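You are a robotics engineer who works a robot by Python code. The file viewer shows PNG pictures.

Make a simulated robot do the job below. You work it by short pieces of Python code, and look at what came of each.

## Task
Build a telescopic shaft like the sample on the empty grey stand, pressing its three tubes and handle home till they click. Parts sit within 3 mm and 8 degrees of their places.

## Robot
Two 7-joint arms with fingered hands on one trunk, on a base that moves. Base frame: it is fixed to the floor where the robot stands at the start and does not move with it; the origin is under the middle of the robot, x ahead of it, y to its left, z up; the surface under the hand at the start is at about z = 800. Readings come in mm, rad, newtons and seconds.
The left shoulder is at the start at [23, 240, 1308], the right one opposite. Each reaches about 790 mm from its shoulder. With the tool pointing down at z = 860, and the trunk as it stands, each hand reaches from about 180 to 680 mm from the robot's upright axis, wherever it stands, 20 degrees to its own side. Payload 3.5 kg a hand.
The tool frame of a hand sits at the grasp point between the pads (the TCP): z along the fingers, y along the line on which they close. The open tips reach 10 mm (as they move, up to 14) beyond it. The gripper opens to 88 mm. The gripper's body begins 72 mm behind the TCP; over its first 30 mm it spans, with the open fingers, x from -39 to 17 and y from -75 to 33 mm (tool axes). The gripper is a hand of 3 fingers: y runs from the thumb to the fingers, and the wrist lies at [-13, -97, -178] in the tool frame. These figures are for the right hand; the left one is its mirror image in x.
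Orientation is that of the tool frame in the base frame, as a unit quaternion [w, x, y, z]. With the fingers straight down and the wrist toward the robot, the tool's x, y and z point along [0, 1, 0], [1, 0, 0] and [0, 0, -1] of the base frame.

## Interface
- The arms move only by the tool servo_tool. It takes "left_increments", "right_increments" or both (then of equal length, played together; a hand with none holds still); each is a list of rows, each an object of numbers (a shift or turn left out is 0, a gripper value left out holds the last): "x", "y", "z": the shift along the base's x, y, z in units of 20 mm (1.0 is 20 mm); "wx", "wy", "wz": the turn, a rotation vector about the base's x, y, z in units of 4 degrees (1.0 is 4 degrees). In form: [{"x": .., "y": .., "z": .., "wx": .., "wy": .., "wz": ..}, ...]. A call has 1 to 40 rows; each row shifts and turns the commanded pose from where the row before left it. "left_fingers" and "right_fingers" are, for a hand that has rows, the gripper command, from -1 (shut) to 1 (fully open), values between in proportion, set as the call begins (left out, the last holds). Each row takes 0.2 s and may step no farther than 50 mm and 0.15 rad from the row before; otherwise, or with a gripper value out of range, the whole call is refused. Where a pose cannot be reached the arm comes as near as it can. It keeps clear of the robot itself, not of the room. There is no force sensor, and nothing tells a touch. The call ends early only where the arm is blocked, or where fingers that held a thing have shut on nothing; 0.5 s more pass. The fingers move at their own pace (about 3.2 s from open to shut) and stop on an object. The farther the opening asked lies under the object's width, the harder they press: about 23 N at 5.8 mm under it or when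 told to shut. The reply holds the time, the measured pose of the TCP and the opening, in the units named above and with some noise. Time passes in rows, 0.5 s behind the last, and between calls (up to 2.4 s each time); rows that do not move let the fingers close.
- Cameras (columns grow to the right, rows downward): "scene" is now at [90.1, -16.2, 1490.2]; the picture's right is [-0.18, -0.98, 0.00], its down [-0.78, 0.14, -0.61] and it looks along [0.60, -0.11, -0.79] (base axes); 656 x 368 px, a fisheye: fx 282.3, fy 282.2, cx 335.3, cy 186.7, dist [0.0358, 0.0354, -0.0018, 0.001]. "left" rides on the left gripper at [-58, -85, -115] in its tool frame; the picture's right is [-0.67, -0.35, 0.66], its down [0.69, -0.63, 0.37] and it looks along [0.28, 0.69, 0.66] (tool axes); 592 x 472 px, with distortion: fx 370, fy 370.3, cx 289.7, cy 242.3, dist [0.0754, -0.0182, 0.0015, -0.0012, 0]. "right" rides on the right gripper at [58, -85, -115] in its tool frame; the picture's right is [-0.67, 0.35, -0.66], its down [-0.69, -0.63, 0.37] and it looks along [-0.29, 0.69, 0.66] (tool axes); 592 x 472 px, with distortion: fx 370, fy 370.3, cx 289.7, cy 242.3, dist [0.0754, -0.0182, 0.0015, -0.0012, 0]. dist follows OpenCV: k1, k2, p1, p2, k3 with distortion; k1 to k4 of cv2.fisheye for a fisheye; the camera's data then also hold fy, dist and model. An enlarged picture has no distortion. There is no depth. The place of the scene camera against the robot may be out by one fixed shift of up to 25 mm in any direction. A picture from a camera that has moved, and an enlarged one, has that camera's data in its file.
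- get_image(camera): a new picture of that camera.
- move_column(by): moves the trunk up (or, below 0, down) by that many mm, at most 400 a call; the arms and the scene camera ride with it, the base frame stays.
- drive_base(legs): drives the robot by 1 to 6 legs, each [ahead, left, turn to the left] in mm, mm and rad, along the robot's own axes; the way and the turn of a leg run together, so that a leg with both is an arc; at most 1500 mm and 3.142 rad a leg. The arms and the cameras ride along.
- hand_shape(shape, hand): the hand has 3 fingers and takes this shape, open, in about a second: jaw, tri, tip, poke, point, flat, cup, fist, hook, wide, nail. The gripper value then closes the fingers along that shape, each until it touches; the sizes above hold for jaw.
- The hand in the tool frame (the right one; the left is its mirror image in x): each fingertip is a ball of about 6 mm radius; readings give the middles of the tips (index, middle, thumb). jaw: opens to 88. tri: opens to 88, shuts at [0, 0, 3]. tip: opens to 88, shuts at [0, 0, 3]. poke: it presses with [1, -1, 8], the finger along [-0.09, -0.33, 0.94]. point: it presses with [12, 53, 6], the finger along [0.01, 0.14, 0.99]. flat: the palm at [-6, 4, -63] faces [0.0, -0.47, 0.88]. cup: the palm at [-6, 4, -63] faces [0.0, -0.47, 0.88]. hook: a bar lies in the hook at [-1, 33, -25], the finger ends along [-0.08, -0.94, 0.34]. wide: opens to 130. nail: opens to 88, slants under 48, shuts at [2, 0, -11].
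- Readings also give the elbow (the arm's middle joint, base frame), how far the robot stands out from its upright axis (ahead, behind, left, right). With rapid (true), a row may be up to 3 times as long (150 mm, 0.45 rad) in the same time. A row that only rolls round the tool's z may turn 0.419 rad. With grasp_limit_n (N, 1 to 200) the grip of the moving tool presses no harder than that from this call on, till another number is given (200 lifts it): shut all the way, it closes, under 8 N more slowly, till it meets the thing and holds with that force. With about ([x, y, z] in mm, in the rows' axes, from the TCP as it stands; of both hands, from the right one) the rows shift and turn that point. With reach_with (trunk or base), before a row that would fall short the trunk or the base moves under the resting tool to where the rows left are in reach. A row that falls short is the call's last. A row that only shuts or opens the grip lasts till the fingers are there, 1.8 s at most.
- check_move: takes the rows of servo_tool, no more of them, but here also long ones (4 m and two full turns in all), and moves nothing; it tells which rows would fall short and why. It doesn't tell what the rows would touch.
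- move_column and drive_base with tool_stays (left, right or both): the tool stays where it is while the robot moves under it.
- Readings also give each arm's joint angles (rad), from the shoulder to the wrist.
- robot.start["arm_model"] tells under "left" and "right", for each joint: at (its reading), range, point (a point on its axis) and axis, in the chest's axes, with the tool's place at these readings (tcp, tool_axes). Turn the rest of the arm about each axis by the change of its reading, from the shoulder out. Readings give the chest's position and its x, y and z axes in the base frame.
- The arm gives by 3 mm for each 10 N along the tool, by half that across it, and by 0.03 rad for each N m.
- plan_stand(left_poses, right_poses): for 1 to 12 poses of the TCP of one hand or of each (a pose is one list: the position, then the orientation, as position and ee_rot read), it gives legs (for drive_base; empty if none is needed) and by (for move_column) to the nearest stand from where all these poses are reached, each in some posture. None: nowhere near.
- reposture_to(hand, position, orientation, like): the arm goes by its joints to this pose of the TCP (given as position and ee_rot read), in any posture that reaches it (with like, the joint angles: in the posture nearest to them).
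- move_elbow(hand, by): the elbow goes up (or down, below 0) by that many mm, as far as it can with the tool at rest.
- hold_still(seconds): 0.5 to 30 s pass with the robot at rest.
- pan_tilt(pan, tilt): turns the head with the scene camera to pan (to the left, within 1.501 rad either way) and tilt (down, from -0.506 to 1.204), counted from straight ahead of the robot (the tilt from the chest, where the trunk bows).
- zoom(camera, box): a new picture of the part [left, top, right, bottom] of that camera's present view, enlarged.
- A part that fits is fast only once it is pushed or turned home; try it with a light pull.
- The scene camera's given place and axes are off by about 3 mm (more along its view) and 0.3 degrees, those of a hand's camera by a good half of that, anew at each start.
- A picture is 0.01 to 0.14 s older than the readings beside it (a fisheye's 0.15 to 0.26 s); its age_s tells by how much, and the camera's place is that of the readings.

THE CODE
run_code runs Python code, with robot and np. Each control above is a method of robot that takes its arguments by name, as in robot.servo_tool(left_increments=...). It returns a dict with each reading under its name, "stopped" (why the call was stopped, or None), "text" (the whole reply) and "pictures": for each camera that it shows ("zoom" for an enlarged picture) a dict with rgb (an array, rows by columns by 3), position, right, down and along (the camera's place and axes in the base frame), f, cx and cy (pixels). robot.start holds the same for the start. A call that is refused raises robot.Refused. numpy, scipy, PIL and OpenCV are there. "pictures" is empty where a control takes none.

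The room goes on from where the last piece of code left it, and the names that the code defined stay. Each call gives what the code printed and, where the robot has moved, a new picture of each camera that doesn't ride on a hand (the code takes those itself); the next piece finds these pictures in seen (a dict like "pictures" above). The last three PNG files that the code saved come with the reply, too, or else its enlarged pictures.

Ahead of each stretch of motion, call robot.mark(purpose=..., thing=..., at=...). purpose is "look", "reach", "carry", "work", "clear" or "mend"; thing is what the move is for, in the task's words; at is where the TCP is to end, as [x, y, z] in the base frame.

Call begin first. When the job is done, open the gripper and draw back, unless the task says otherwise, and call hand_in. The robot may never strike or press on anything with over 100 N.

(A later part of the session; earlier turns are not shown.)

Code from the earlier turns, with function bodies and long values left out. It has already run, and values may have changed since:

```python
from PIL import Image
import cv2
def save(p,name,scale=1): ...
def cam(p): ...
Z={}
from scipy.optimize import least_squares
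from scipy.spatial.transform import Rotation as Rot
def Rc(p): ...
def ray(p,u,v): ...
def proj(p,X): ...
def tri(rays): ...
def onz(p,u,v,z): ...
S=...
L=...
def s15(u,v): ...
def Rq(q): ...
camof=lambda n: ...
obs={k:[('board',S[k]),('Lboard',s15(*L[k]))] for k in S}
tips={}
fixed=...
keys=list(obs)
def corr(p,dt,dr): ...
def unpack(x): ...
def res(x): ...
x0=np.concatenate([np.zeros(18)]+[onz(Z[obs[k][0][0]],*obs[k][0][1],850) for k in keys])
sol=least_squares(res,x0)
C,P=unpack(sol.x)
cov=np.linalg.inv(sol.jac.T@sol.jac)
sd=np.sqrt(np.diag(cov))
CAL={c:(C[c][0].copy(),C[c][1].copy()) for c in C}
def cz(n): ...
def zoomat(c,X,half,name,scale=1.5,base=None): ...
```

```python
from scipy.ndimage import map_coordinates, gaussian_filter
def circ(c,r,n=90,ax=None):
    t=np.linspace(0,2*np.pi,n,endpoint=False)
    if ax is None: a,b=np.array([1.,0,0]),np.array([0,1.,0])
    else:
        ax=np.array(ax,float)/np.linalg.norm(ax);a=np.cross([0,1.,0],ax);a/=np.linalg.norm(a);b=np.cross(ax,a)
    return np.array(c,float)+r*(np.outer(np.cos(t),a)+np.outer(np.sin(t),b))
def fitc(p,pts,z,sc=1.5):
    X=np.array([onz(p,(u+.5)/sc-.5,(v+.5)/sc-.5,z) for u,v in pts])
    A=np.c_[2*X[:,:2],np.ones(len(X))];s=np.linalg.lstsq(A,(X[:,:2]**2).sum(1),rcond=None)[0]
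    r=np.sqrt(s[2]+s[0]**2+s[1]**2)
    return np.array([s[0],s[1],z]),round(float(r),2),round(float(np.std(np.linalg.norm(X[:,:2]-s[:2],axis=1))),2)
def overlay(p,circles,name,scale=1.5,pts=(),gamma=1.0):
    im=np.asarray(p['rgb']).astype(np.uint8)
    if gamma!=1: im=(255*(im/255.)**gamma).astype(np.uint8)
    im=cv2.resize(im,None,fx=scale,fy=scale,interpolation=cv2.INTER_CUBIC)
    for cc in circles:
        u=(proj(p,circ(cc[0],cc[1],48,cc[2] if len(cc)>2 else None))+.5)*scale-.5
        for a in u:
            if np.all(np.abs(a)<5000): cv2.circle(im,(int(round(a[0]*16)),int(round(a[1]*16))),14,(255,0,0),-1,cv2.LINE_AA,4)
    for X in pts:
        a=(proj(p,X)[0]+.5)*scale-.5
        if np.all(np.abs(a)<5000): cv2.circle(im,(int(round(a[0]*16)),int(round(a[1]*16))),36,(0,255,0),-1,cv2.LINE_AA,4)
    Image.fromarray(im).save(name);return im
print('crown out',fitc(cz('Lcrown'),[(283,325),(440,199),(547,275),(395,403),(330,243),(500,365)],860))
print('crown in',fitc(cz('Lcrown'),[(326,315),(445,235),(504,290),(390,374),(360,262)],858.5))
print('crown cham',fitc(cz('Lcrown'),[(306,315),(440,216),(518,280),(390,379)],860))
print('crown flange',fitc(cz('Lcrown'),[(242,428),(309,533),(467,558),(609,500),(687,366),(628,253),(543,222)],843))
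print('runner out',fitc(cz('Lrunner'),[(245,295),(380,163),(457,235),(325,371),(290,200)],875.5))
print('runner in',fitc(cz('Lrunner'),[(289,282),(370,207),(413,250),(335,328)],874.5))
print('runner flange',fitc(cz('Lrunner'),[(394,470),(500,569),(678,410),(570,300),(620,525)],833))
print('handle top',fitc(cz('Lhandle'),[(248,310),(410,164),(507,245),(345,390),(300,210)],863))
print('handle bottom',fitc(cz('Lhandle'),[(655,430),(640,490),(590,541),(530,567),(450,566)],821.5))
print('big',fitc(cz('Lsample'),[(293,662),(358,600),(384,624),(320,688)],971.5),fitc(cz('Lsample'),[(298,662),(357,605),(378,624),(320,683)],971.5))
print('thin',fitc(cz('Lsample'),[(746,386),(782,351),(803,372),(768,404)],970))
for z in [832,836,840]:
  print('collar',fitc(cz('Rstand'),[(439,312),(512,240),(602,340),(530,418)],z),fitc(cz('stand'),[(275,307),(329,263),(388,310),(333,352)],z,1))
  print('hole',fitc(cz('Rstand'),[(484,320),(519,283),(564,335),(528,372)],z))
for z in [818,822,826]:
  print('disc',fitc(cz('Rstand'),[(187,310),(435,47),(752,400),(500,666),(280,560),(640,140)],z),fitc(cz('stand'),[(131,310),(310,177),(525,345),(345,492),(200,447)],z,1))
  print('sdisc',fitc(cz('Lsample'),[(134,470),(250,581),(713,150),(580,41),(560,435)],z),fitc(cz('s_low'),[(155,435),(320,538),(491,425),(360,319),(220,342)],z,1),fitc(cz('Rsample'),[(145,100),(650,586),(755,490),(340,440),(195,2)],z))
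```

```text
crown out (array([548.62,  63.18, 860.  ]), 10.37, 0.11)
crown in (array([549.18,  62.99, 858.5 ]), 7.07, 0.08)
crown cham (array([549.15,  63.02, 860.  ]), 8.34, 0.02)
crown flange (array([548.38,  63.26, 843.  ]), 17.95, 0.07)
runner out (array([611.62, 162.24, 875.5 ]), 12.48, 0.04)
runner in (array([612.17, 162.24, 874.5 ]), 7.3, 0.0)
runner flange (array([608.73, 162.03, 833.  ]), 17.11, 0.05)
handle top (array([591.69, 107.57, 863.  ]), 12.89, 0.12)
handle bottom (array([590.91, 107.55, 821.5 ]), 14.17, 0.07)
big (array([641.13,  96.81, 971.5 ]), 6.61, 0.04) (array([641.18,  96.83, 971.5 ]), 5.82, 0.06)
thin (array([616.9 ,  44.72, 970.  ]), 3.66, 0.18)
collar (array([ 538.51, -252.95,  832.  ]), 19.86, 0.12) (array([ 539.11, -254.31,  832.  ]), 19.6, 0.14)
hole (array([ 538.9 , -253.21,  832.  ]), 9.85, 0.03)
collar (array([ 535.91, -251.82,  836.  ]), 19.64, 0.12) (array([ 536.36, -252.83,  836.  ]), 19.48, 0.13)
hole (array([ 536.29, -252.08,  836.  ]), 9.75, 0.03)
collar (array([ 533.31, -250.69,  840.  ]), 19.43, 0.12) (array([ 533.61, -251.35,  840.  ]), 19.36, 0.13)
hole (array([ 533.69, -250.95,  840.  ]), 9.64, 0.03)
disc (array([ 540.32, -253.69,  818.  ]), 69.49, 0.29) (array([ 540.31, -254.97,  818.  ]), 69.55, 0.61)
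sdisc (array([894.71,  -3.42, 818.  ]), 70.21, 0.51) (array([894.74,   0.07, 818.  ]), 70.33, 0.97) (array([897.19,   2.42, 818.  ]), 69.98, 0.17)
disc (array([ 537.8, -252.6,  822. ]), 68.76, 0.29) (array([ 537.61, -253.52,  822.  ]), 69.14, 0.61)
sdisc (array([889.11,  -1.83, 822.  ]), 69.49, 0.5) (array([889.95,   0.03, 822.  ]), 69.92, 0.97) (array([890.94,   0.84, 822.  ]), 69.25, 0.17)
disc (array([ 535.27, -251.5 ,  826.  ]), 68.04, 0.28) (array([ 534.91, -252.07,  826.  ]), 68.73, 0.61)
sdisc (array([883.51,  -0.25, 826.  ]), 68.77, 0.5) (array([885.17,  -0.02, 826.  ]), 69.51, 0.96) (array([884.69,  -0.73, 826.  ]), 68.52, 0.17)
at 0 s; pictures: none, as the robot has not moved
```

```python
def onaxis(p,u,v,xy):
    o,d=ray(p,u,v);t=np.dot(np.array(xy)-o[:2],d[:2])/np.dot(d[:2],d[:2]);return o+t*d
ax=(890,0)
for n,k,u in [('s_low','collar top',(321,400)),('s_low','runner top',(293,231)),('s_low','big top',(268,58)),('s_up','big top',(343,407)),('s_up','mid top',(330,317)),('s_up','handle bottom',(325,273)),('s_up','handle top rim',(305,159))]:
    print(k,onaxis(cz(n),*u,ax))
sc=corr(robot.start['pictures']['scene'],*CAL['scene'])
for u in [(81,219),(200,232),(300,238),(400,240),(520,240),(617,236),(146,112),(300,107)]: print(u,onz(sc,*u,803))
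print('ribs',onz(sc,321,157,830),onz(sc,383,151,830))
zoomat('left',P['mid'],30,'Lmidtop');zoomat('left',P['big'],30,'Lbigtop')
r=robot.zoom(camera='scene',box=[170,200,470,368]);save(r['pictures']['zoom'],'front.png',1.3)
```

```text
collar top [890.01  -0.79 833.79]
runner top [890.     0.33 917.09]
big top [890.     0.04 991.66]
big top [890.     0.23 991.6 ]
mid top [ 890.      0.08 1026.84]
handle bottom [ 890.     -0.45 1043.22]
handle top rim [ 889.99    0.55 1083.7 ]
(81, 219) [627.8  826.14 803.  ]
(200, 232) [514.96 319.36 803.  ]
(300, 238) [452.2   22.51 803.  ]
(400, 240) [ 395.32 -249.34  803.  ]
(520, 240) [ 307.14 -628.76  803.  ]
(617, 236) [  205.03 -1081.67   803.  ]
(146, 112) [1218.95  709.35  803.  ]
(300, 107) [1048.33  -35.89  803.  ]
ribs [720.59 -77.46 830.  ] [ 712.92 -287.13  830.  ]
at 0 s; pictures: Lmidtop.png, Lbigtop.png, front.png
```

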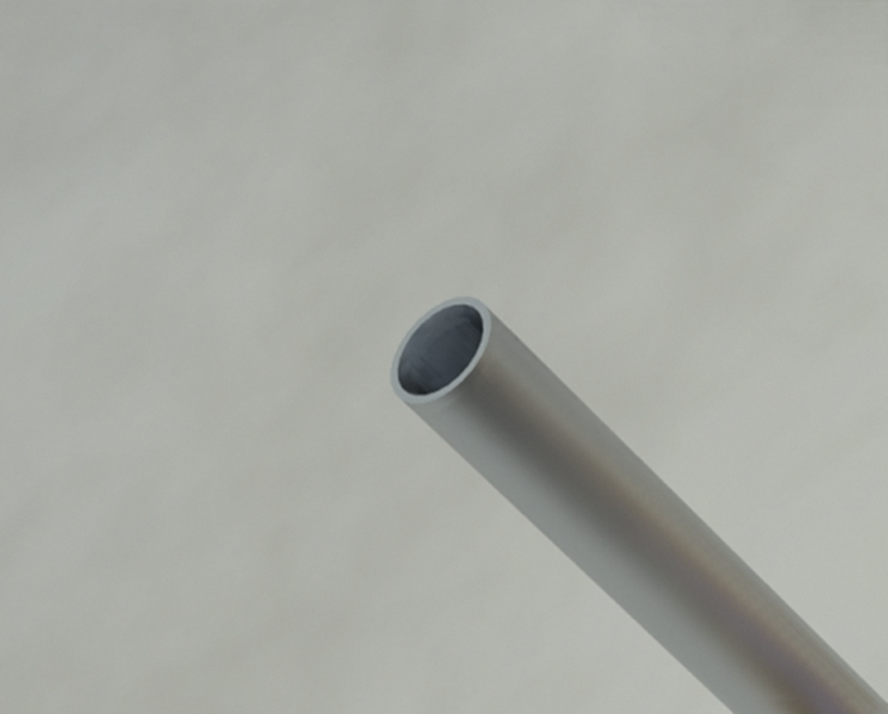

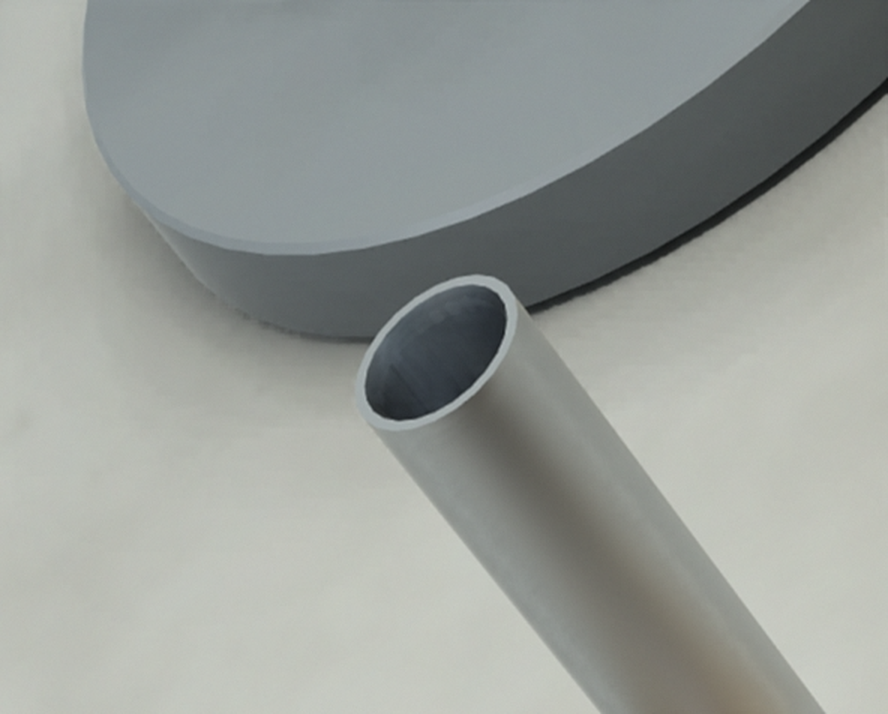

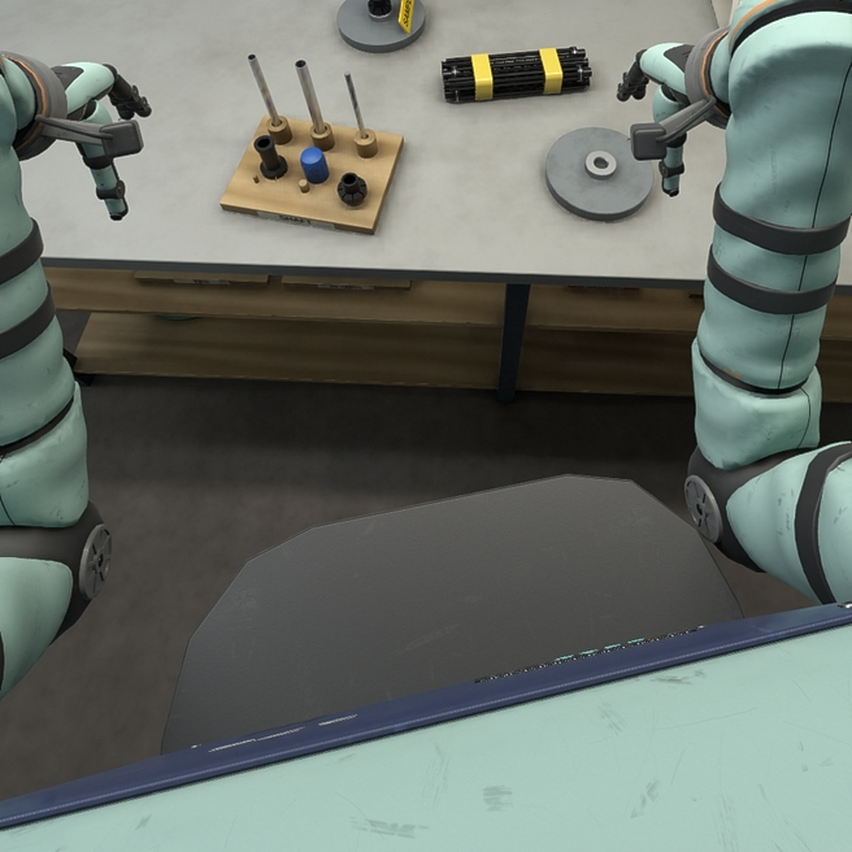

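```python
print('mid',fitc(cz('Lmidtop'),[(391,375),(467,296),(492,328),(418,404)],971.5),fitc(cz('Lmidtop'),[(398,372),(465,305),(484,330),(420,395)],971.5))
print('big',fitc(cz('Lbigtop'),[(356,390),(478,275),(519,320),(395,431)],971.5),fitc(cz('Lbigtop'),[(365,388),(474,285),(508,322),(400,421)],971.5))
R0=np.array([[0,1,0],[1,0,0],[0,0,-1.]]).T
def Rz(d): return Rot.from_euler('z',d,degrees=True).as_matrix()
def ori(yaw,ty=0,tx=0): return Rz(yaw)@R0@Rot.from_euler('y',ty,degrees=True).as_matrix()@Rot.from_euler('x',tx,degrees=True).as_matrix()
def quat(R):
    q=Rot.from_matrix(R).as_quat();return [float(q[3]),*map(float,q[:3])]
AM=robot.start['arm_model']
def fk(h,q):
    m=AM[h];R=np.eye(3);t=np.zeros(3);pts=[]
    for i in range(7):
        a=np.array(m['axis'][i]);p=np.array(m['point'][i])
        pts.append(R@p+t)
        Ri=Rot.from_rotvec(a*(q[i]-m['at'][i])).as_matrix()
        t=t+R@(p-Ri@p);R=R@Ri
    return R@np.array(m['tcp'])+t,R@np.array(m['tool_axes']).T,pts
def ik(h,X,R,chest,Rch,q0=None):
    m=AM[h];q0=np.array(m['at'] if q0 is None else q0);lo,hi=np.array(m['range']).T
    Xc=Rch.T@(np.array(X)-chest);Rt=Rch.T@R
    def f(q):
        p,Rr,_=fk(h,q);return np.r_[p-Xc,200*Rot.from_matrix(Rr@Rt.T).as_rotvec(),0.5*(q-q0)]
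    s=least_squares(f,np.clip(q0,lo+.021,hi-.021),bounds=(lo+.02,hi-.02),max_nfev=60)
    return s.x,np.linalg.norm(s.fun[:6])
G=dict(crown=(548,63,852),big=(641,97,960),runner=(611,162,860),mid=(662,153,960),thin=(617,45,960),handle=(591,107,845))
for h,yb,ys in [('left',0,-40),('left',-20,-50),('left',-30,-30),('right',35,0),('right',45,20),('right',35,35)]:
    poses=[[*v,*quat(ori(yb))] for v in G.values()]+[[538,-252,z,*quat(ori(ys))] for z in (860,1000,1100,1190)]
    try:
        r=robot.plan_stand(**{h+'_poses':poses});print(h,yb,ys,r['text'])
    except Exception as e: print(e)
```

```text
mid (array([662.79, 152.83, 971.5 ]), 5.13, 0.0) (array([662.84, 152.85, 971.5 ]), 4.32, 0.04)
big (array([641.09,  96.91, 971.5 ]), 6.81, 0.01) (array([641.17,  96.95, 971.5 ]), 5.95, 0.02)
left 0 -40 legs: [[150.0, -75.0, 0.0]]
by: -100.0
left -20 -50 legs: [[150.0, -75.0, 0.0]]
by: -100.0
left -30 -30 legs: [[150.0, -150.0, 0.0]]
by: 0.0
right 35 0 legs: [[150.0, 75.0, 0.0]]
by: -100.0
right 45 20 legs: [[150.0, 75.0, 0.0]]
by: -100.0
right 35 35 legs: [[150.0, 75.0, 0.0]]
by: -100.0
at 0 s; pictures: scene
```

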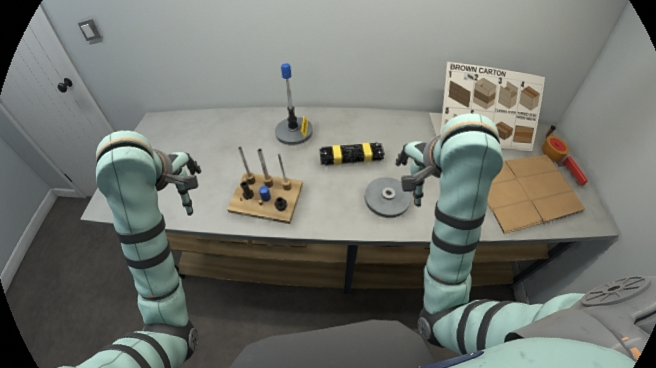

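```python
print('leg',onz(sc,347,292,0),'floor lim',onz(sc,340,321,0),onz(sc,340,321,250))
chest0=np.array(robot.start['chest position']);Rch0=np.array(robot.start['chest axes']).T
def chest_at(x,y,hd): return Rz(hd)@chest0+[x,y,0],Rz(hd)@Rch0
for st in [(100,-190,0),(100,-170,-12)]:
    ch,Rch=chest_at(*st);print(st)
    for yaw in [0,-20,-40]:
        for nm,X in [('crown',G['crown']),('runner',G['runner']),('mid',G['mid']),('s860',(538,-252,860)),('s1030',(538,-252,1030)),('s1190',(538,-252,1190))]:
            q,e=ik('left',X,ori(yaw),ch,Rch);print(' ',yaw,nm,q,round(e,1),(Rch@fk('left',q)[2][3]+ch).round())
```

```text
leg [ 507.37 -152.76    0.  ] floor lim [357.72 -86.37   0.  ] [311.61 -73.26 250.  ]
(100, -190, 0)
  0 crown [ 0.1   0.34 -0.22  1.68  0.51 -1.25  0.66] 0.0 [ 172.  143. 1024.]
  0 runner [ 0.28  0.39  0.02  1.36  0.71 -1.16  0.3 ] 0.0 [ 227.  160. 1046.]
  0 mid [ 0.48  0.41  0.07  1.4   0.8  -1.47  0.43] 0.0 [ 285.  157. 1075.]
  0 s860 [ 0.51 -0.07 -0.84  1.27  0.22 -1.51  1.48] 0.0 [ 271.   -8. 1050.]
  0 s1030 [ 0.62 -0.16 -0.64  1.66  0.53 -2.16  1.53] 0.0 [ 293.  -34. 1071.]
  0 s1190 [ 1.2   0.11 -0.72  1.74  1.69 -2.82  2.41] 0.0 [ 412.   -1. 1210.]
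  -20 crown [ 0.11  0.29 -0.06  1.63  0.81 -1.26  0.08] 0.0 [ 175.  132. 1021.]
  -20 runner [ 0.34  0.35  0.18  1.25  0.98 -1.27 -0.25] 0.0 [ 243.  149. 1048.]
  -20 mid [ 0.53  0.38  0.21  1.29  1.02 -1.54 -0.04] 0.0 [ 298.  151. 1082.]
  -20 s860 [ 0.5   0.01 -0.82  1.34  0.34 -1.3   1.04] 0.0 [ 274.   19. 1047.]
  -20 s1030 [ 0.6  -0.08 -0.6   1.72  0.66 -1.98  1.13] 0.0 [ 297.  -10. 1066.]
  -20 s1190 [ 0.89 -0.35 -0.25  1.78  0.96 -2.67  1.34] 0.0 [ 327.  -96. 1134.]
  -40 crown [ 0.18  0.2   0.12  1.52  1.06 -1.47 -0.39] 0.0 [ 196.  110. 1020.]
  -40 runner [ 0.44  0.33  0.32  1.08  1.18 -1.48 -0.66] 0.0 [ 273.  144. 1062.]
  -40 mid [ 0.63  0.38  0.32  1.11  1.21 -1.7  -0.42] 0.0 [ 322.  146. 1100.]
  -40 s860 [ 0.46 -0.   -0.68  1.33  0.54 -1.19  0.44] 0.0 [ 265.   20. 1042.]
  -40 s1030 [ 0.59 -0.07 -0.51  1.72  0.82 -1.88  0.7 ] 0.0 [ 296.   -3. 1065.]
  -40 s1190 [ 0.91 -0.26 -0.21  1.78  1.21 -2.59  1.08] 0.0 [ 343.  -72. 1135.]
(100, -170, -12)
  0 crown [-0.1   0.37 -0.09  1.85  0.47 -1.28  0.76] 0.0 [ 179.  168. 1023.]
  0 runner [ 0.04  0.41  0.2   1.58  0.7  -1.22  0.39] 0.0 [ 227.  176. 1033.]
  0 mid [ 0.25  0.45  0.27  1.64  0.82 -1.58  0.52] 0.0 [ 291.  170. 1052.]
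  0 s860 [ 0.43  0.03 -0.76  1.41  0.22 -1.63  1.6 ] 0.0 [ 298.   10. 1037.]
  0 s1030 [ 0.53 -0.1  -0.54  1.79  0.52 -2.3   1.63] 0.0 [ 313.  -32. 1056.]
  0 s1190 [ 0.81 -0.38 -0.22  1.87  0.69 -2.84  1.67] 11.2 [ 328. -123. 1120.]
  -20 crown [-0.09  0.31  0.06  1.8   0.77 -1.26  0.17] 0.0 [ 178.  154. 1018.]
  -20 runner [ 0.1   0.35  0.36  1.49  0.99 -1.33 -0.16] 0.0 [ 241.  161. 1030.]
  -20 mid [ 0.3   0.41  0.4   1.55  1.06 -1.65  0.07] 0.0 [ 303.  161. 1054.]
  -20 s860 [ 0.41  0.12 -0.75  1.49  0.32 -1.41  1.18] 0.0 [ 303.   39. 1035.]
  -20 s1030 [ 0.52 -0.   -0.52  1.86  0.65 -2.11  1.25] 0.0 [ 322.   -3. 1052.]
  -20 s1190 [ 1.03  0.24 -0.55  1.94  1.67 -2.79  2.11] 0.0 [ 444.    6. 1175.]
  -40 crown [ 0.02  0.09  0.37  1.72  1.03 -1.57 -0.4 ] 0.0 [ 199.   93. 1007.]
  -40 runner [ 0.2   0.33  0.51  1.35  1.21 -1.57 -0.55] 0.0 [ 270.  150. 1036.]
  -40 mid [ 0.39  0.4   0.52  1.4   1.27 -1.84 -0.29] 0.0 [ 328.  152. 1065.]
  -40 s860 [ 0.37  0.13 -0.63  1.5   0.49 -1.25  0.62] 0.0 [ 295.   47. 1032.]
  -40 s1030 [ 0.5   0.03 -0.44  1.87  0.82 -1.97  0.84] 0.0 [ 324.    9. 1050.]
  -40 s1190 [ 0.87 -0.09 -0.21  1.94  1.47 -2.84  1.44] 0.0 [ 385.  -58. 1123.]
at 0 s; pictures: none, as the robot has not moved
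```

```python
HE={}
for h in ['left','right']:
    p=Z[h+'0'];R=Rq(robot.start[h+'_ee_rot'])
    HE[h]=(R.T@(p['position']-np.array(robot.start[h+'_position'])),R.T@Rc(p));print(HE[h][0])
def simcam(h,X,R):
    p=dict(Z[h+'0']);p['position']=np.array(X)+R@HE[h][0];M=R@HE[h][1]
    p['right'],p['down'],p['along']=M.T;return p
ch,Rch=chest_at(80,-190,0)
for X,R in [((525,-455,1015),ori(70)),((560,-470,1010),ori(65,0,-15)),((560,-470,1010),ori(65,0,15)),((570,-450,1020),ori(70,0,-15))]:
    p=simcam('right',X,R);print(X,R[:,2],p['position'],proj(p,[(538,-252,z) for z in (830,860,990,1030,1090,1180)]).round().tolist())
    q,e=ik('right',X,R,ch,Rch);print(q,e,(Rch@fk('right',q)[2][3]+ch).round())
for yaw in [-20,-30]:
    for nm,X in [('crown',G['crown']),('handle',G['handle']),('mid',G['mid']),('s860',(538,-252,850)),('s1030',(538,-252,1030)),('s1190',(538,-252,1180))]:
        q,e=ik('left',X,ori(yaw),ch,Rch);print(' ',yaw,nm,q,round(e,1),(Rch@fk('left',q)[2][3]+ch).round())
for yaw,ty in [(40,-35),(20,-35),(0,-35)]:
    print(ori(yaw,ty)[:,2])
    for nm,X in [('runner',G['runner']),('s905',(538,-252,905)),('s1060',(538,-252,1060))]:
        q,e=ik('left',X,ori(yaw,ty),ch,Rch);print(' ',yaw,nm,q,round(e,1),(Rch@fk('left',q)[2][3]+ch).round())
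print('sign foot',onz(sc,533,151,803),'carton',onz(sc,503,232,805))
```

```text
[ -57.74  -85.36 -115.76]
[  57.6  -85.7 -113.7]
(525, -455, 1015) [ 0.  0. -1.] [ 441.56 -515.83 1128.7 ] [[197.0, 178.0], [212.0, 164.0], [299.0, 78.0], [338.0, 38.0], [417.0, -41.0], [614.0, -238.0]]
[ 0.5   0.12  0.45  1.69  1.9  -2.8   0.05] 0.0028101954363679185 [ 267. -464. 1055.]
(560, -470, 1010) [ 0.11  0.23 -0.97] [ 460.38 -547.35 1097.64] [[101.0, 186.0], [118.0, 167.0], [206.0, 63.0], [240.0, 21.0], [303.0, -57.0], [435.0, -221.0]]
[ 0.41  0.44  0.24  1.5   1.84 -1.96 -0.44] 0.07596565246232588 [ 243. -553. 1069.]
(560, -470, 1010) [-0.11 -0.23 -0.97] [ 485.25 -494.01 1142.01] [[203.0, 88.0], [215.0, 70.0], [295.0, -56.0], [339.0, -125.0], [444.0, -288.0], [167.0, 485.0]]
[ 0.62  0.16  0.35  1.52  1.53 -2.68 -0.01] 0.0032533503198825336 [ 299. -466. 1079.]
(570, -450, 1020) [ 0.09  0.24 -0.97] [ 477.5  -535.74 1107.64] [[100.0, 209.0], [117.0, 190.0], [205.0, 91.0], [240.0, 51.0], [303.0, -23.0], [436.0, -182.0]]
[ 0.48  0.45  0.18  1.44  1.89 -1.98 -0.45] 0.06700154006914258 [ 262. -553. 1081.]
  -20 crown [ 0.18  0.29 -0.06  1.55  0.81 -1.24  0.07] 0.0 [ 175.  131. 1025.]
  -20 handle [ 0.32  0.31  0.04  1.29  0.89 -1.18 -0.13] 0.0 [ 218.  136. 1042.]
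  -20 mid [ 0.6   0.4   0.18  1.17  1.01 -1.47 -0.08] 0.0 [ 295.  150. 1096.]
  -20 s860 [ 0.53 -0.04 -0.75  1.22  0.31 -1.21  0.94] 0.0 [ 258.    5. 1052.]
  -20 s1030 [ 0.65 -0.08 -0.57  1.65  0.65 -1.92  1.08] 0.0 [ 287.  -12. 1075.]
  -20 s1190 [ 0.92 -0.28 -0.27  1.72  0.94 -2.53  1.28] 0.0 [ 322.  -77. 1136.]
  -30 crown [ 0.2   0.24  0.03  1.5   0.94 -1.33 -0.19] 0.0 [ 183.  120. 1024.]
  -30 handle [ 0.36  0.28  0.13  1.22  1.01 -1.28 -0.38] 0.0 [ 229.  129. 1044.]
  -30 mid [ 0.65  0.39  0.25  1.08  1.11 -1.54 -0.29] 0.0 [ 306.  148. 1105.]
  -30 s860 [ 0.52 -0.02 -0.71  1.22  0.41 -1.14  0.66] 0.0 [ 258.   10. 1050.]
  -30 s1030 [ 0.64 -0.07 -0.53  1.65  0.73 -1.86  0.87] 0.0 [ 287.   -7. 1073.]
  -30 s1190 [ 0.92 -0.24 -0.25  1.72  1.05 -2.47  1.13] 0.0 [ 328.  -66. 1136.]
[ 0.37 -0.44 -0.82]
  40 runner [ 0.23  0.18  0.29  1.34  0.58 -0.87  0.78] 0.0 [ 189.  109. 1024.]
  40 s905 [ 0.36 -0.08 -0.8   1.44 -0.11 -1.46  2.32] 0.0 [ 213.   -3. 1031.]
  40 s1060 [ 0.47 -0.2  -0.65  1.78  0.14 -1.97  2.21] 0.0 [ 235.  -38. 1050.]
[ 0.2  -0.54 -0.82]
  20 runner [ 0.34  0.22  0.46  1.16  1.02 -1.09  0.2 ] 0.0 [ 221.  119. 1038.]
  20 s905 [ 0.28 -0.06 -0.64  1.52  0.03 -1.14  1.69] 0.0 [ 194.   10. 1022.]
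  20 s1060 [ 0.42 -0.15 -0.53  1.86  0.32 -1.74  1.74] 0.0 [ 229.  -19. 1041.]
[ 0.   -0.57 -0.82]
  0 runner [ 0.51  0.32  0.56  0.83  1.26 -1.35 -0.17] 0.0 [ 270.  143. 1073.]
  0 s905 [ 0.27 -0.09 -0.44  1.49  0.42 -1.04  0.99] 0.0 [ 194.    5. 1022.]
  0 s1060 [ 0.42 -0.17 -0.35  1.84  0.61 -1.67  1.25] 0.0 [ 230.  -22. 1043.]
sign foot [ 652.02 -942.29  803.  ] carton [ 346.79 -580.2   805.  ]
at 0 s; pictures: none, as the robot has not moved
```

```python
for cp in [(450,-530,1090),(470,-540,1100)]:
  for a in [(55,0,-30),(60,20,-25),(60,30,-20),(70,20,-25),(70,10,-30),(75,20,-20),(65,35,-15)]:
    R=ori(*a);X=np.array(cp)-R@HE['right'][0]
    p=simcam('right',X,R);q,e=ik('right',X,R,ch,Rch)
    tip=X+R@[0,60,5]
    print(a,X.round(),round(np.linalg.norm(tip[:2]-[538,-252])),proj(p,[(538,-252,z) for z in (830,990,1030,1090,1150)]).round().tolist(),q,round(e,1))
```

```text
(55, 0, -30) [ 572. -456. 1034.] 172 [[-53.0, 247.0], [82.0, 97.0], [120.0, 53.0], [182.0, -20.0], [252.0, -106.0]] [ 0.4   0.19  0.52  1.6   1.76 -1.95 -0.47] 0.0
(60, 20, -25) [ 540. -437. 1008.] 144 [[110.0, 308.0], [171.0, 155.0], [190.0, 106.0], [222.0, 19.0], [262.0, -90.0]] [ 0.52  0.06  0.71  1.46  1.92 -2.5  -0.01] 0.0
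(60, 30, -20) [ 519. -432.  994.] 135 [[180.0, 305.0], [214.0, 154.0], [224.0, 102.0], [244.0, 7.0], [268.0, -117.0]] [ 0.5   0.1   0.65  1.4   2.04 -2.61  0.21] 0.0
(70, 20, -25) [ 522. -423. 1008.] 120 [[165.0, 325.0], [233.0, 184.0], [254.0, 139.0], [290.0, 61.0], [335.0, -36.0]] [ 0.52  0.1   0.62  1.42  2.15 -2.67  0.09] 0.0
(70, 10, -30) [ 539. -423. 1025.] 124 [[92.0, 332.0], [191.0, 194.0], [219.0, 153.0], [266.0, 85.0], [319.0, 6.0]] [ 0.52  0.08  0.65  1.48  2.07 -2.53 -0.14] 0.0
(75, 20, -20) [ 508. -422.  997.] 116 [[212.0, 309.0], [284.0, 176.0], [308.0, 132.0], [351.0, 52.0], [406.0, -51.0]] [ 0.49  0.16  0.5   1.41  2.24 -2.74  0.14] 0.0
(65, 35, -15) [ 495. -427.  985.] 125 [[249.0, 294.0], [279.0, 146.0], [289.0, 94.0], [308.0, -4.0], [335.0, -139.0]] [ 0.46  0.2   0.48  1.35  2.23 -2.69  0.34] 0.0
(55, 0, -30) [ 592. -466. 1044.] 189 [[-95.0, 237.0], [40.0, 80.0], [78.0, 34.0], [140.0, -44.0], [210.0, -134.0]] [ 0.48  0.2   0.56  1.51  1.75 -1.98 -0.47] 0.0
(60, 20, -25) [ 560. -447. 1018.] 160 [[82.0, 307.0], [138.0, 153.0], [155.0, 103.0], [184.0, 16.0], [219.0, -95.0]] [ 0.58  0.12  0.71  1.36  1.9  -2.46 -0.05] 0.0
(60, 30, -20) [ 539. -442. 1004.] 149 [[156.0, 307.0], [183.0, 156.0], [192.0, 105.0], [207.0, 12.0], [226.0, -110.0]] [ 0.58  0.13  0.69  1.3   2.01 -2.63  0.2 ] 0.0
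(70, 20, -25) [ 542. -433. 1018.] 133 [[140.0, 322.0], [203.0, 181.0], [223.0, 136.0], [256.0, 58.0], [297.0, -38.0]] [ 0.6   0.13  0.66  1.32  2.13 -2.7   0.09] 0.0
(70, 10, -30) [ 559. -433. 1035.] 138 [[64.0, 325.0], [160.0, 186.0], [188.0, 145.0], [232.0, 76.0], [284.0, -4.0]] [ 0.61  0.1   0.72  1.38  2.05 -2.58 -0.13] 0.0
(75, 20, -20) [ 528. -432. 1007.] 125 [[190.0, 304.0], [256.0, 172.0], [278.0, 128.0], [316.0, 50.0], [364.0, -51.0]] [ 0.57  0.19  0.52  1.31  2.23 -2.75  0.13] 0.0
(65, 35, -15) [ 515. -437.  995.] 134 [[227.0, 295.0], [250.0, 151.0], [258.0, 100.0], [272.0, 6.0], [291.0, -123.0]] [ 0.54  0.23  0.5   1.25  2.22 -2.71  0.33] 0.0
at 0 s; pictures: none, as the robot has not moved
```

```python
robot.mark(purpose='reach',thing='black crown of the shaft',at=[514,19,1091])
r=robot.drive_base(legs=[[80,-190,0]])
print(r['text']);last=r
```

```text
time_s: 2.2
left_position: [513.7, 16.0, 1090.6]
left_ee_rot: [-0.002, 0.708, 0.706, 0.0]
left_grip_width: 87.9
left_shape: jaw
left_fingertips: [[-4.9, 49.5, 1.9], [9.5, 49.6, 3.4], [-0.3, -50.2, 1.4]]
left_joint angles: [0.421, 0.08, 0.024, 2.215, 1.068, -2.567, 1.155]
left_elbow: [245.1, 66.3, 1039.0]
right_position: [463.8, -397.4, 1085.4]
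right_ee_rot: [-0.001, 0.708, 0.706, 0.0]
right_grip_width: 87.5
right_shape: jaw
right_fingertips: [[4.7, 48.5, 1.1], [-8.5, 49.6, 2.7], [-0.7, -50.2, 0.5]]
right_joint angles: [0.302, -0.101, 0.051, 2.396, 1.018, -2.698, 1.084]
right_elbow: [206.0, -393.3, 1025.6]
trunk travel left (down, up): [-380.0, 74.0]
robot x, y, heading: [77.5, -187.7, 0.004]
stands out: [498.0, 253.0, 304.0, 304.0]
chest position: [57.7, -191.4, 1307.0]
chest axes: [[0.9998, -0.0017, -0.0182], [0.0017, 1.0, 0.001], [0.0181, -0.0011, 0.9998]]
head pan, tilt: [-0.182, 0.895]
at 2 s; pictures: scene
```

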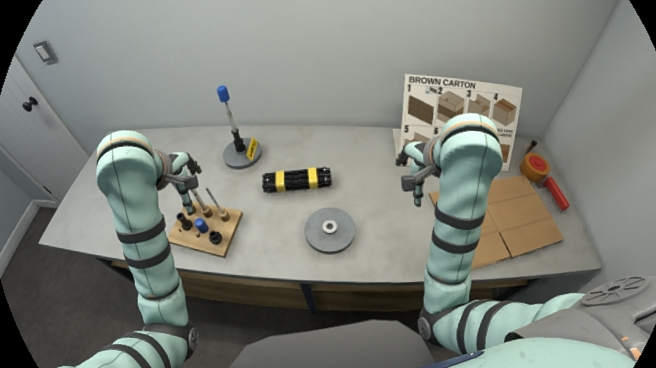

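```python
# calibration held in each camera's own axes
CALc={}
for c,p in [('scene',robot.start['pictures']['scene']),('left',Z['left0']),('right',Z['right0'])]:
    CALc[c]=(Rc(p).T@CAL[c][0],Rc(p).T@CAL[c][1])
def cc(p,c,cal=None):
    cal=cal or CALc[c];return corr(p,Rc(p)@cal[0],Rc(p)@cal[1])
def cz(n): return cc(Z[n],camof(n))
def zoomat(c,X,half,name,scale=1.5,sv=True):
    base=robot.get_image(camera=c)['pictures'][c]
    u=proj(cc(base,c),X)[0]
    H,W=np.asarray(base['rgb']).shape[:2]
    b=[max(0,u[0]-half),max(0,u[1]-half),min(W,u[0]+half),min(H,u[1]+half)]
    r=robot.zoom(camera=c,box=[int(round(v)) for v in b])
    Z[name]=r['pictures']['zoom']
    if sv: save(Z[name],name+'.png',scale)
    return Z[name]
def edgefit(p,c,r,ax=None,search=25,w=3.0,arc=None,freer=True,pol=0):
    im=gaussian_filter(np.asarray(p['rgb'],float),(0.8,0.8,0));im=np.sqrt(im/255.)*255
    n=120;X=circ(c,r,n,ax);u=proj(p,X)
    t=np.roll(u,-1,0)-np.roll(u,1,0);nn=np.c_[t[:,1],-t[:,0]];nn/=np.linalg.norm(nn,axis=1)[:,None]
    if np.mean(np.sum(nn*(u-u.mean(0)),1))<0: nn=-nn
    keep=np.ones(n,bool)
    if arc is not None:
        v=np.array(p['position'])[:2]-np.array(c)[:2];v/=np.linalg.norm(v)
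        cs=(X-np.array(c))[:,:2]@v/r;keep=(cs>arc[0])&(cs<arc[1])
    def samp(q): return np.stack([map_coordinates(im[...,k],[q[...,1],q[...,0]],order=1,mode='nearest') for k in range(3)],-1)
    def grad(q,N):
        d=samp(q+.7*N)-samp(q-.7*N)
        return np.linalg.norm(d,axis=-1) if pol==0 else np.maximum(pol*d.sum(-1),0)
    g=np.arange(-search,search+1.);sh=np.stack(np.meshgrid(g,g),-1).reshape(-1,1,2)
    sc=np.sqrt(grad(u[keep][None]+sh,nn[keep][None])).mean(1);s=sh[np.argmax(sc),0]
    d=np.arange(-w,w+.01,.1);q=(u+s)[keep][:,None]+d[None,:,None]*nn[keep][:,None]
    gg=grad(q,nn[keep][:,None]);from scipy.ndimage import gaussian_filter1d
    gg=gaussian_filter1d(gg,4,axis=1);e=q[np.arange(len(q)),gg.argmax(1)]
    a=np.array([0,0,1.]) if ax is None else np.array(ax)/np.linalg.norm(ax)
    pts=[]
    for uu in e:
        o,dd=ray(p,*uu);pts.append(o+dd*np.dot(np.array(c)-o,a)/np.dot(dd,a))
    pts=np.array(pts);e1=np.cross([0,1.,0],a);e1/=np.linalg.norm(e1);e2=np.cross(a,e1)
    xy=(pts-np.array(c))@np.c_[e1,e2]
    o,dd=ray(p,*(proj(p,c)[0]+s));c0=(o+dd*np.dot(np.array(c)-o,a)/np.dot(dd,a)-np.array(c))@np.c_[e1,e2]
    f=lambda x: np.linalg.norm(xy-x[:2],axis=1)-(x[2] if freer else r)
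    so=least_squares(f,[*c0,r],loss='cauchy',f_scale=0.08)
    cen=np.array(c)+so.x[0]*e1+so.x[1]*e2
    return cen,float(so.x[2]),float(np.median(np.abs(f(so.x))))
def crop(p,cen,r,ax=None,size=300,gamma=0.7):
    u=proj(p,circ(cen,r,48,ax));c=u.mean(0);h=max(np.abs(u-c).max()*1.5,20);k=size/(2*h)
    M=np.array([[k,0,size/2-k*c[0]],[0,k,size/2-k*c[1]]])
    im=cv2.warpAffine((255*(np.asarray(p['rgb'])/255.)**gamma).astype(np.uint8),M,(size,size),flags=cv2.INTER_CUBIC)
    for a in (u-c)*k+size/2: cv2.circle(im,(int(a[0]*16),int(a[1]*16)),12,(255,0,0),-1,cv2.LINE_AA,4)
    return im
def sheet(ims,name,cols=4):
    while len(ims)%cols: ims=ims+[np.zeros_like(ims[0])]
    Image.fromarray(np.vstack([np.hstack(ims[i:i+cols]) for i in range(0,len(ims),cols)])).save(name)
P['stand']=np.array([537.5,-252.5,834.])
FEAT=dict(crown=(10.35,dict()),runner=(12.45,dict(arc=(-1.1,0.2))),big=(5.95,dict(pol=1,w=2)),mid=(4.32,dict(pol=1,w=2)),handle=(12.9,dict()),stand=(19.5,dict(pol=-1)))
for k in FEAT: zoomat('scene',P[k],25,'S2'+k,sv=False)
zoomat('scene',P['thin'],25,'S2thin',sv=False)
print(cam(Z['S2crown']))
r=robot.get_image(camera='left');Z['L1']=r['pictures']['left'];save(Z['L1'],'left.png');print(cam(Z['L1']),proj(Z['L1'],[P[k] for k in FEAT]))
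OBS={k:[] for k in FEAT};ims=[]
def meas(k,n,add=True,**kw):
    p=cz(n);cen,rr,e=edgefit(p,P[k],FEAT[k][0],**{**FEAT[k][1],**kw});print(k,n,cen,round(rr,2),round(e,3))
    if add: OBS[k]=[o for o in OBS[k] if o[0]!=n]+[(n,proj(p,cen)[0])]
    return crop(p,cen,rr,size=240)
for k,ns in dict(crown=['parts_front','Lcrown','S2crown'],runner=['parts_front','Lrunner','S2runner'],big=['board','Lbigtop','S2big'],mid=['board','Lmidtop','S2mid'],handle=['parts_front','Lhandle','S2handle'],stand=['stand','Rstand','S2stand']).items():
    for n in ns: ims.append(meas(k,n))
sheet(ims,'sheet.png',6)
```

```text
{'position': array([ 171.2, -207.8, 1490.1]), 'right': array([-0.18, -0.98,  0.  ]), 'down': array([-0.78,  0.14, -0.61]), 'along': array([ 0.6 , -0.11, -0.79]), 'f': 2447.2, 'cx': 1473.7, 'cy': -120.4, 'age_s': 0.2, 'rgb': (656, 656, 3)}
{'position': array([ 429.6,  -40.5, 1208.1]), 'right': array([-0.35, -0.67, -0.65]), 'down': array([-0.63,  0.69, -0.36]), 'along': array([ 0.69,  0.28, -0.66]), 'f': 370.0, 'cx': 289.7, 'cy': 242.3, 'fy': 370.3, 'dist': array([ 0.08, -0.02,  0.  , -0.  ,  0.  ]), 'model': 'radial', 'age_s': 0.023, 'rgb': (472, 592, 3)} [[418.22 377.06]
 [306.32 377.22]
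 [277.25 293.56]
 [233.59 314.44]
 [357.98 364.08]
 [815.99 125.18]]
crown parts_front [549.01  63.41 860.37] 10.35 0.117
crown Lcrown [548.54  63.31 860.37] 10.45 0.021
crown S2crown [549.    62.32 860.37] 10.38 0.078
runner parts_front [611.65 162.51 875.48] 12.37 0.031
runner Lrunner [611.77 162.2  875.48] 12.5 0.043
runner S2runner [611.49 161.54 875.48] 12.38 0.021
big board [641.15  97.29 971.74] 5.72 0.028
big Lbigtop [641.03  97.   971.74] 5.88 0.014
big S2big [643.92 104.25 971.74] 6.09 0.364
mid board [662.84 153.23 971.35] 4.13 0.038
mid Lmidtop [663.19 152.88 971.35] 4.3 0.009
mid S2mid [657.44 152.45 971.35] 4.21 0.468
handle parts_front [591.77 107.67 863.3 ] 12.95 0.057
handle Lhandle [591.78 107.61 863.3 ] 13.01 0.034
handle S2handle [591.75 106.36 863.3 ] 12.91 0.031
stand stand [ 537.73 -253.44  834.  ] 19.35 0.057
stand Rstand [ 537.39 -252.44  834.  ] 19.33 0.038
stand S2stand [ 537.59 -254.2   834.  ] 19.35 0.037
at 2 s; pictures: left.png, sheet.png
```

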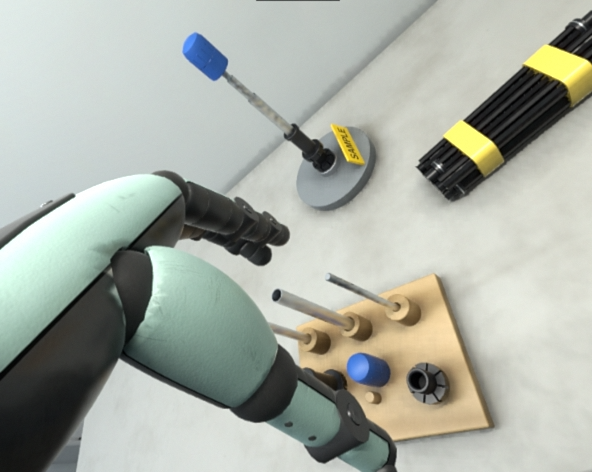

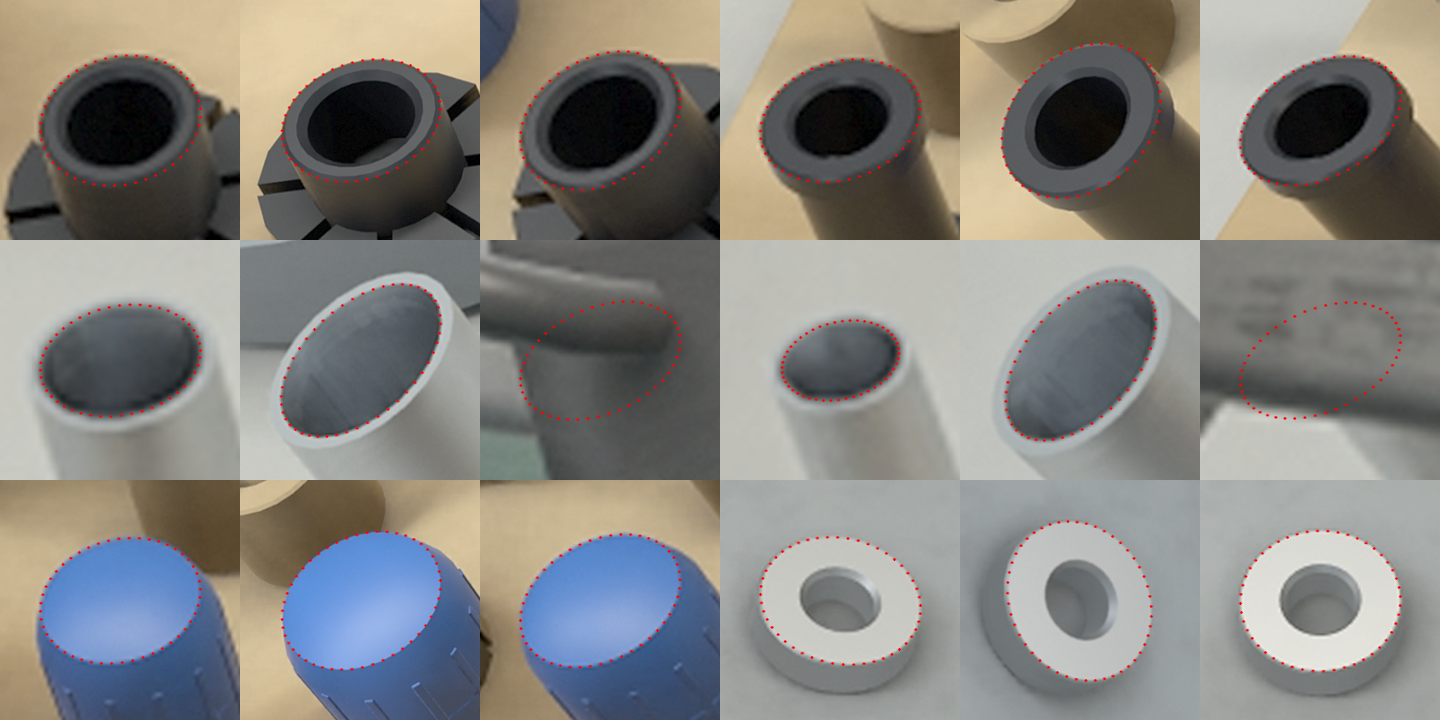

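```python
OBS['big']=OBS['big'][:2];OBS['mid']=OBS['mid'][:2]
ims=[]
for k in ['crown','handle','big']:
    zoomat('left',P[k],36,'L2'+k,sv=False);ims.append(meas(k,'L2'+k))
zoomat('left',P['thin'],36,'L2thin',sv=False)
zoomat('left',(890,0,1030),60,'L2sampleup',sv=False);zoomat('left',(890,0,870),50,'L2samplelow',sv=False)
def pose(h,r=None):
    r=r or last;return np.array(r[h+'_position'],float),Rq(r[h+'_ee_rot'])
CMD={h:pose(h) for h in ['left','right']}
def mkrows(X0,Rs,Xs,Rlist):
    rows=[];Xp,Rp=X0,Rs
    for X,R in zip(Xs,Rlist):
        d=(X-Xp)/20;w=np.degrees(Rot.from_matrix(R@Rp.T).as_rotvec())/4
        rows.append(dict(zip(['x','y','z','wx','wy','wz'],map(float,[*d,*w]))));Xp,Rp=X,R
    return rows
def path(h,wps,R1=None,v=35,wv=6,blend=30,rspan=(0,1),n=None):
    X0,Rs=CMD[h];R1=Rs if R1 is None else R1
    W=[X0]+[np.array(w,float) for w in wps];pts=[W[0]]
    for i in range(1,len(W)-1):
        a,b=W[i-1]-W[i],W[i+1]-W[i];la,lb=np.linalg.norm(a),np.linalg.norm(b)
        bl=blend[i-1] if hasattr(blend,'__len__') else blend
        A=W[i]+a/la*min(bl,la*(0.9 if i==1 else .5));B=W[i]+b/lb*min(bl,lb*(0.9 if i==len(W)-2 else .5))
        for t in np.linspace(0,1,15): pts.append((1-t)**2*A+2*t*(1-t)*W[i]+t*t*B)
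    pts.append(W[-1]);pts=np.array(pts);s=np.r_[0,np.cumsum(np.linalg.norm(np.diff(pts,axis=0),axis=1))]
    rv=Rot.from_matrix(R1@Rs.T).as_rotvec()
    if n is None: n=int(max(1,np.ceil(1.33*max(s[-1]/v,np.degrees(np.linalg.norm(rv))/wv/(rspan[1]-rspan[0])))))
    t=(np.arange(n)+.5)/n;vel=np.minimum(1,np.minimum(t,1-t)/.25);f=np.cumsum(vel)/vel.sum()
    Xs=[np.array([np.interp(x*s[-1],s,pts[:,k]) for k in range(3)]) for x in f]
    Rl=[Rot.from_rotvec(rv*np.clip((x-rspan[0])/(rspan[1]-rspan[0]),0,1)).as_matrix()@Rs for x in f]
    return mkrows(X0,Rs,Xs,Rl),Xs[-1],R1
def report(h):
    X,R=pose(h);print(f"t={last['time_s']} stop={last['stopped']} pos={X} err={X-CMD[h][0]} rot_err={np.degrees(Rot.from_matrix(R@CMD[h][1].T).as_rotvec())} grip={last[h+'_grip_width']}")
def go(h,wps,R1=None,fingers=None,check=False,limit=None,**kw):
    global last
    rows,X,R=path(h,wps,R1,**kw)
    if check: print(len(rows),robot.check_move(**{h+'_increments':rows})['text']);return
    a={h+'_increments':rows}
    if fingers is not None: a[h+'_fingers']=fingers
    if limit is not None: a['grasp_limit_n']=limit
    last=robot.servo_tool(**a);CMD[h]=(X,R);report(h);return last
def gv(mm): return float(np.clip(mm/44-1,-1,1))
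RR=ori(62,20,-30);XR=np.array([445,-545,1090.])-RR@HE['right'][0];print(XR,proj(simcam('right',XR,RR),[(538,-252,z) for z in (830,990,1030,1090,1150)]).round().tolist())
go('right',[XR],RR,check=True)
robot.mark(purpose='look',thing='empty grey stand',at=XR.round().tolist())
go('right',[XR],RR,wv=7);print(last['text'])
r=robot.get_image(camera='right');save(r['pictures']['right'],'right.png');print(cam(r['pictures']['right']))
zoomat('right',P['stand'],40,'R3stand',sv=False);ims.append(meas('stand','R3stand'))
sheet(ims,'sheet.png',4)
```

```text
crown L2crown [548.58  63.47 860.37] 10.18 0.059
handle L2handle [591.4  107.66 863.3 ] 12.99 0.027
big L2big [641.34  96.84 971.74] 5.87 0.014
[ 537.53 -445.75 1018.04] [[98.0, 331.0], [162.0, 180.0], [180.0, 134.0], [211.0, 57.0], [246.0, -35.0]]
15 every row is in reach
right fingertips at the last pose, as now bent (base frame): [[558.0, -408.0, 1043.0], [571.0, -413.0, 1038.0], [508.0, -479.0, 995.0]]
t=5.7 stop=None pos=[ 535.7 -443.8 1018.9] err=[-1.83  1.95  0.86] rot_err=[ 0.06 -0.28 -0.01] grip=87.6
time_s: 5.7
left_position: [513.7, 18.0, 1091.0]
left_ee_rot: [-0.001, 0.708, 0.706, 0.0]
left_grip_width: 87.9
left_shape: jaw
left_fingertips: [[-4.9, 49.5, 1.9], [9.5, 49.6, 3.4], [-0.3, -50.2, 1.4]]
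left_joint angles: [0.421, 0.079, 0.024, 2.217, 1.068, -2.569, 1.157]
left_elbow: [244.7, 63.6, 1042.0]
right_position: [535.7, -443.8, 1018.9]
right_ee_rot: [-0.099, 0.273, 0.912, 0.289]
right_grip_width: 87.6
right_shape: jaw
right_fingertips: [[4.7, 48.5, 1.1], [-8.5, 49.6, 2.7], [-0.7, -50.2, 0.5]]
right_joint angles: [0.36, 0.34, 0.367, 1.459, 2.077, -2.016, -0.211]
right_elbow: [231.5, -531.4, 1050.5]
right joints allow a turn about the tool's z of: [2.094, -1.047]
trunk travel left (down, up): [-380.0, 74.0]
robot x, y, heading: [77.4, -187.5, 0.004]
stands out: [506.0, 252.0, 305.0, 476.0]
chest position: [56.5, -189.8, 1306.1]
chest axes: [[0.9998, -0.0016, -0.0179], [0.0016, 1.0, 0.0006], [0.0179, -0.0006, 0.9998]]
head pan, tilt: [-0.18, 0.895]
{'position': array([ 442.8, -544.6, 1092.2]), 'right': array([ 0.77, -0.44,  0.47]), 'down': array([ 0.21, -0.52, -0.83]), 'along': array([ 0.61,  0.73, -0.31]), 'f': 370.0, 'cx': 289.7, 'cy': 242.3, 'fy': 370.3, 'dist': array([ 0.08, -0.02,  0.  , -0.  ,  0.  ]), 'model': 'radial', 'age_s': 0.019, 'rgb': (472, 592, 3)}
stand R3stand [ 537.31 -256.31  834.  ] 19.3 0.031
at 6 s; pictures: scene, right.png, sheet.png
```

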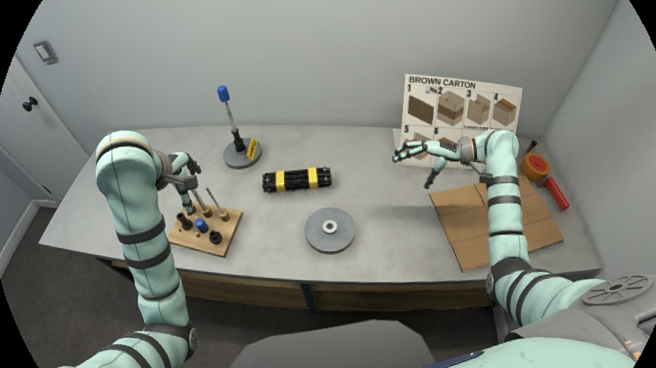

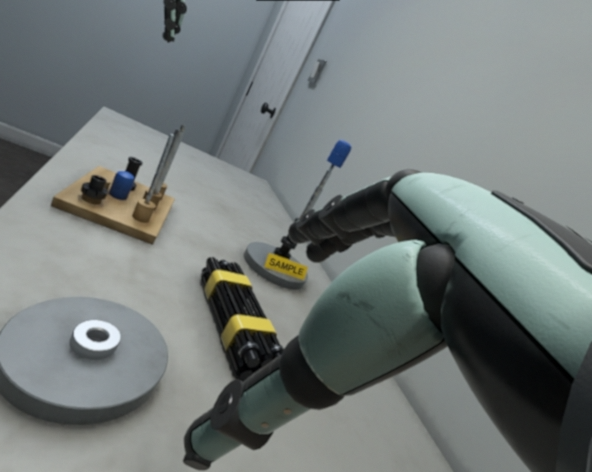

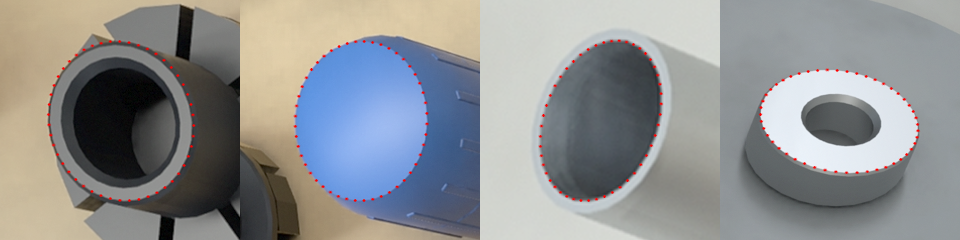

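```python
ims=[]
FEAT['thin']=(2.9,dict(w=1.5,search=15));OBS['thin']=[]
for k in ['crown','runner','handle','big','mid']:
    zoomat('right',P[k],36,'R3'+k,sv=False);ims.append(meas(k,'R3'+k,add=k in('crown','runner','handle')))
for n in ['board','Lsample','L2thin','S2thin']: ims.append(meas('thin',n,add=n[0]=='L'))
sheet(ims,'sheet.png',5)
save(Z['R3crown'],'R3crown.png',1.5);save(Z['R3big'],'R3big.png',1.5)
r=robot.get_image(camera='left');print(r['text'],r.keys(),r['pictures']['left']['position'])
print(robot.get_image(camera='scene')['pictures']['scene']['position'])
```

```text
crown R3crown [549.24  59.11 860.37] 10.19 0.276
runner R3runner [612.09 161.76 875.48] 11.98 0.063
handle R3handle [591.97 101.75 863.3 ] 12.95 0.143
big R3big [647.14  95.42 971.74] 5.57 0.755
mid R3mid [657.59 134.89 971.35] 3.88 1.137
thin board [617.21  45.01 970.91] 2.95 0.126
thin Lsample [617.21  44.82 970.91] 2.83 0.06
thin L2thin [617.14  45.11 970.91] 2.74 0.034
thin S2thin [617.07  44.18 970.91] 2.78 0.068
taken dict_keys(['stopped', 'text', 'taken', 'pictures']) [ 429.   -39.3 1206.9]
[ 170.7 -207.  1490. ]
at 6 s; pictures: sheet.png, R3crown.png, R3big.png
```

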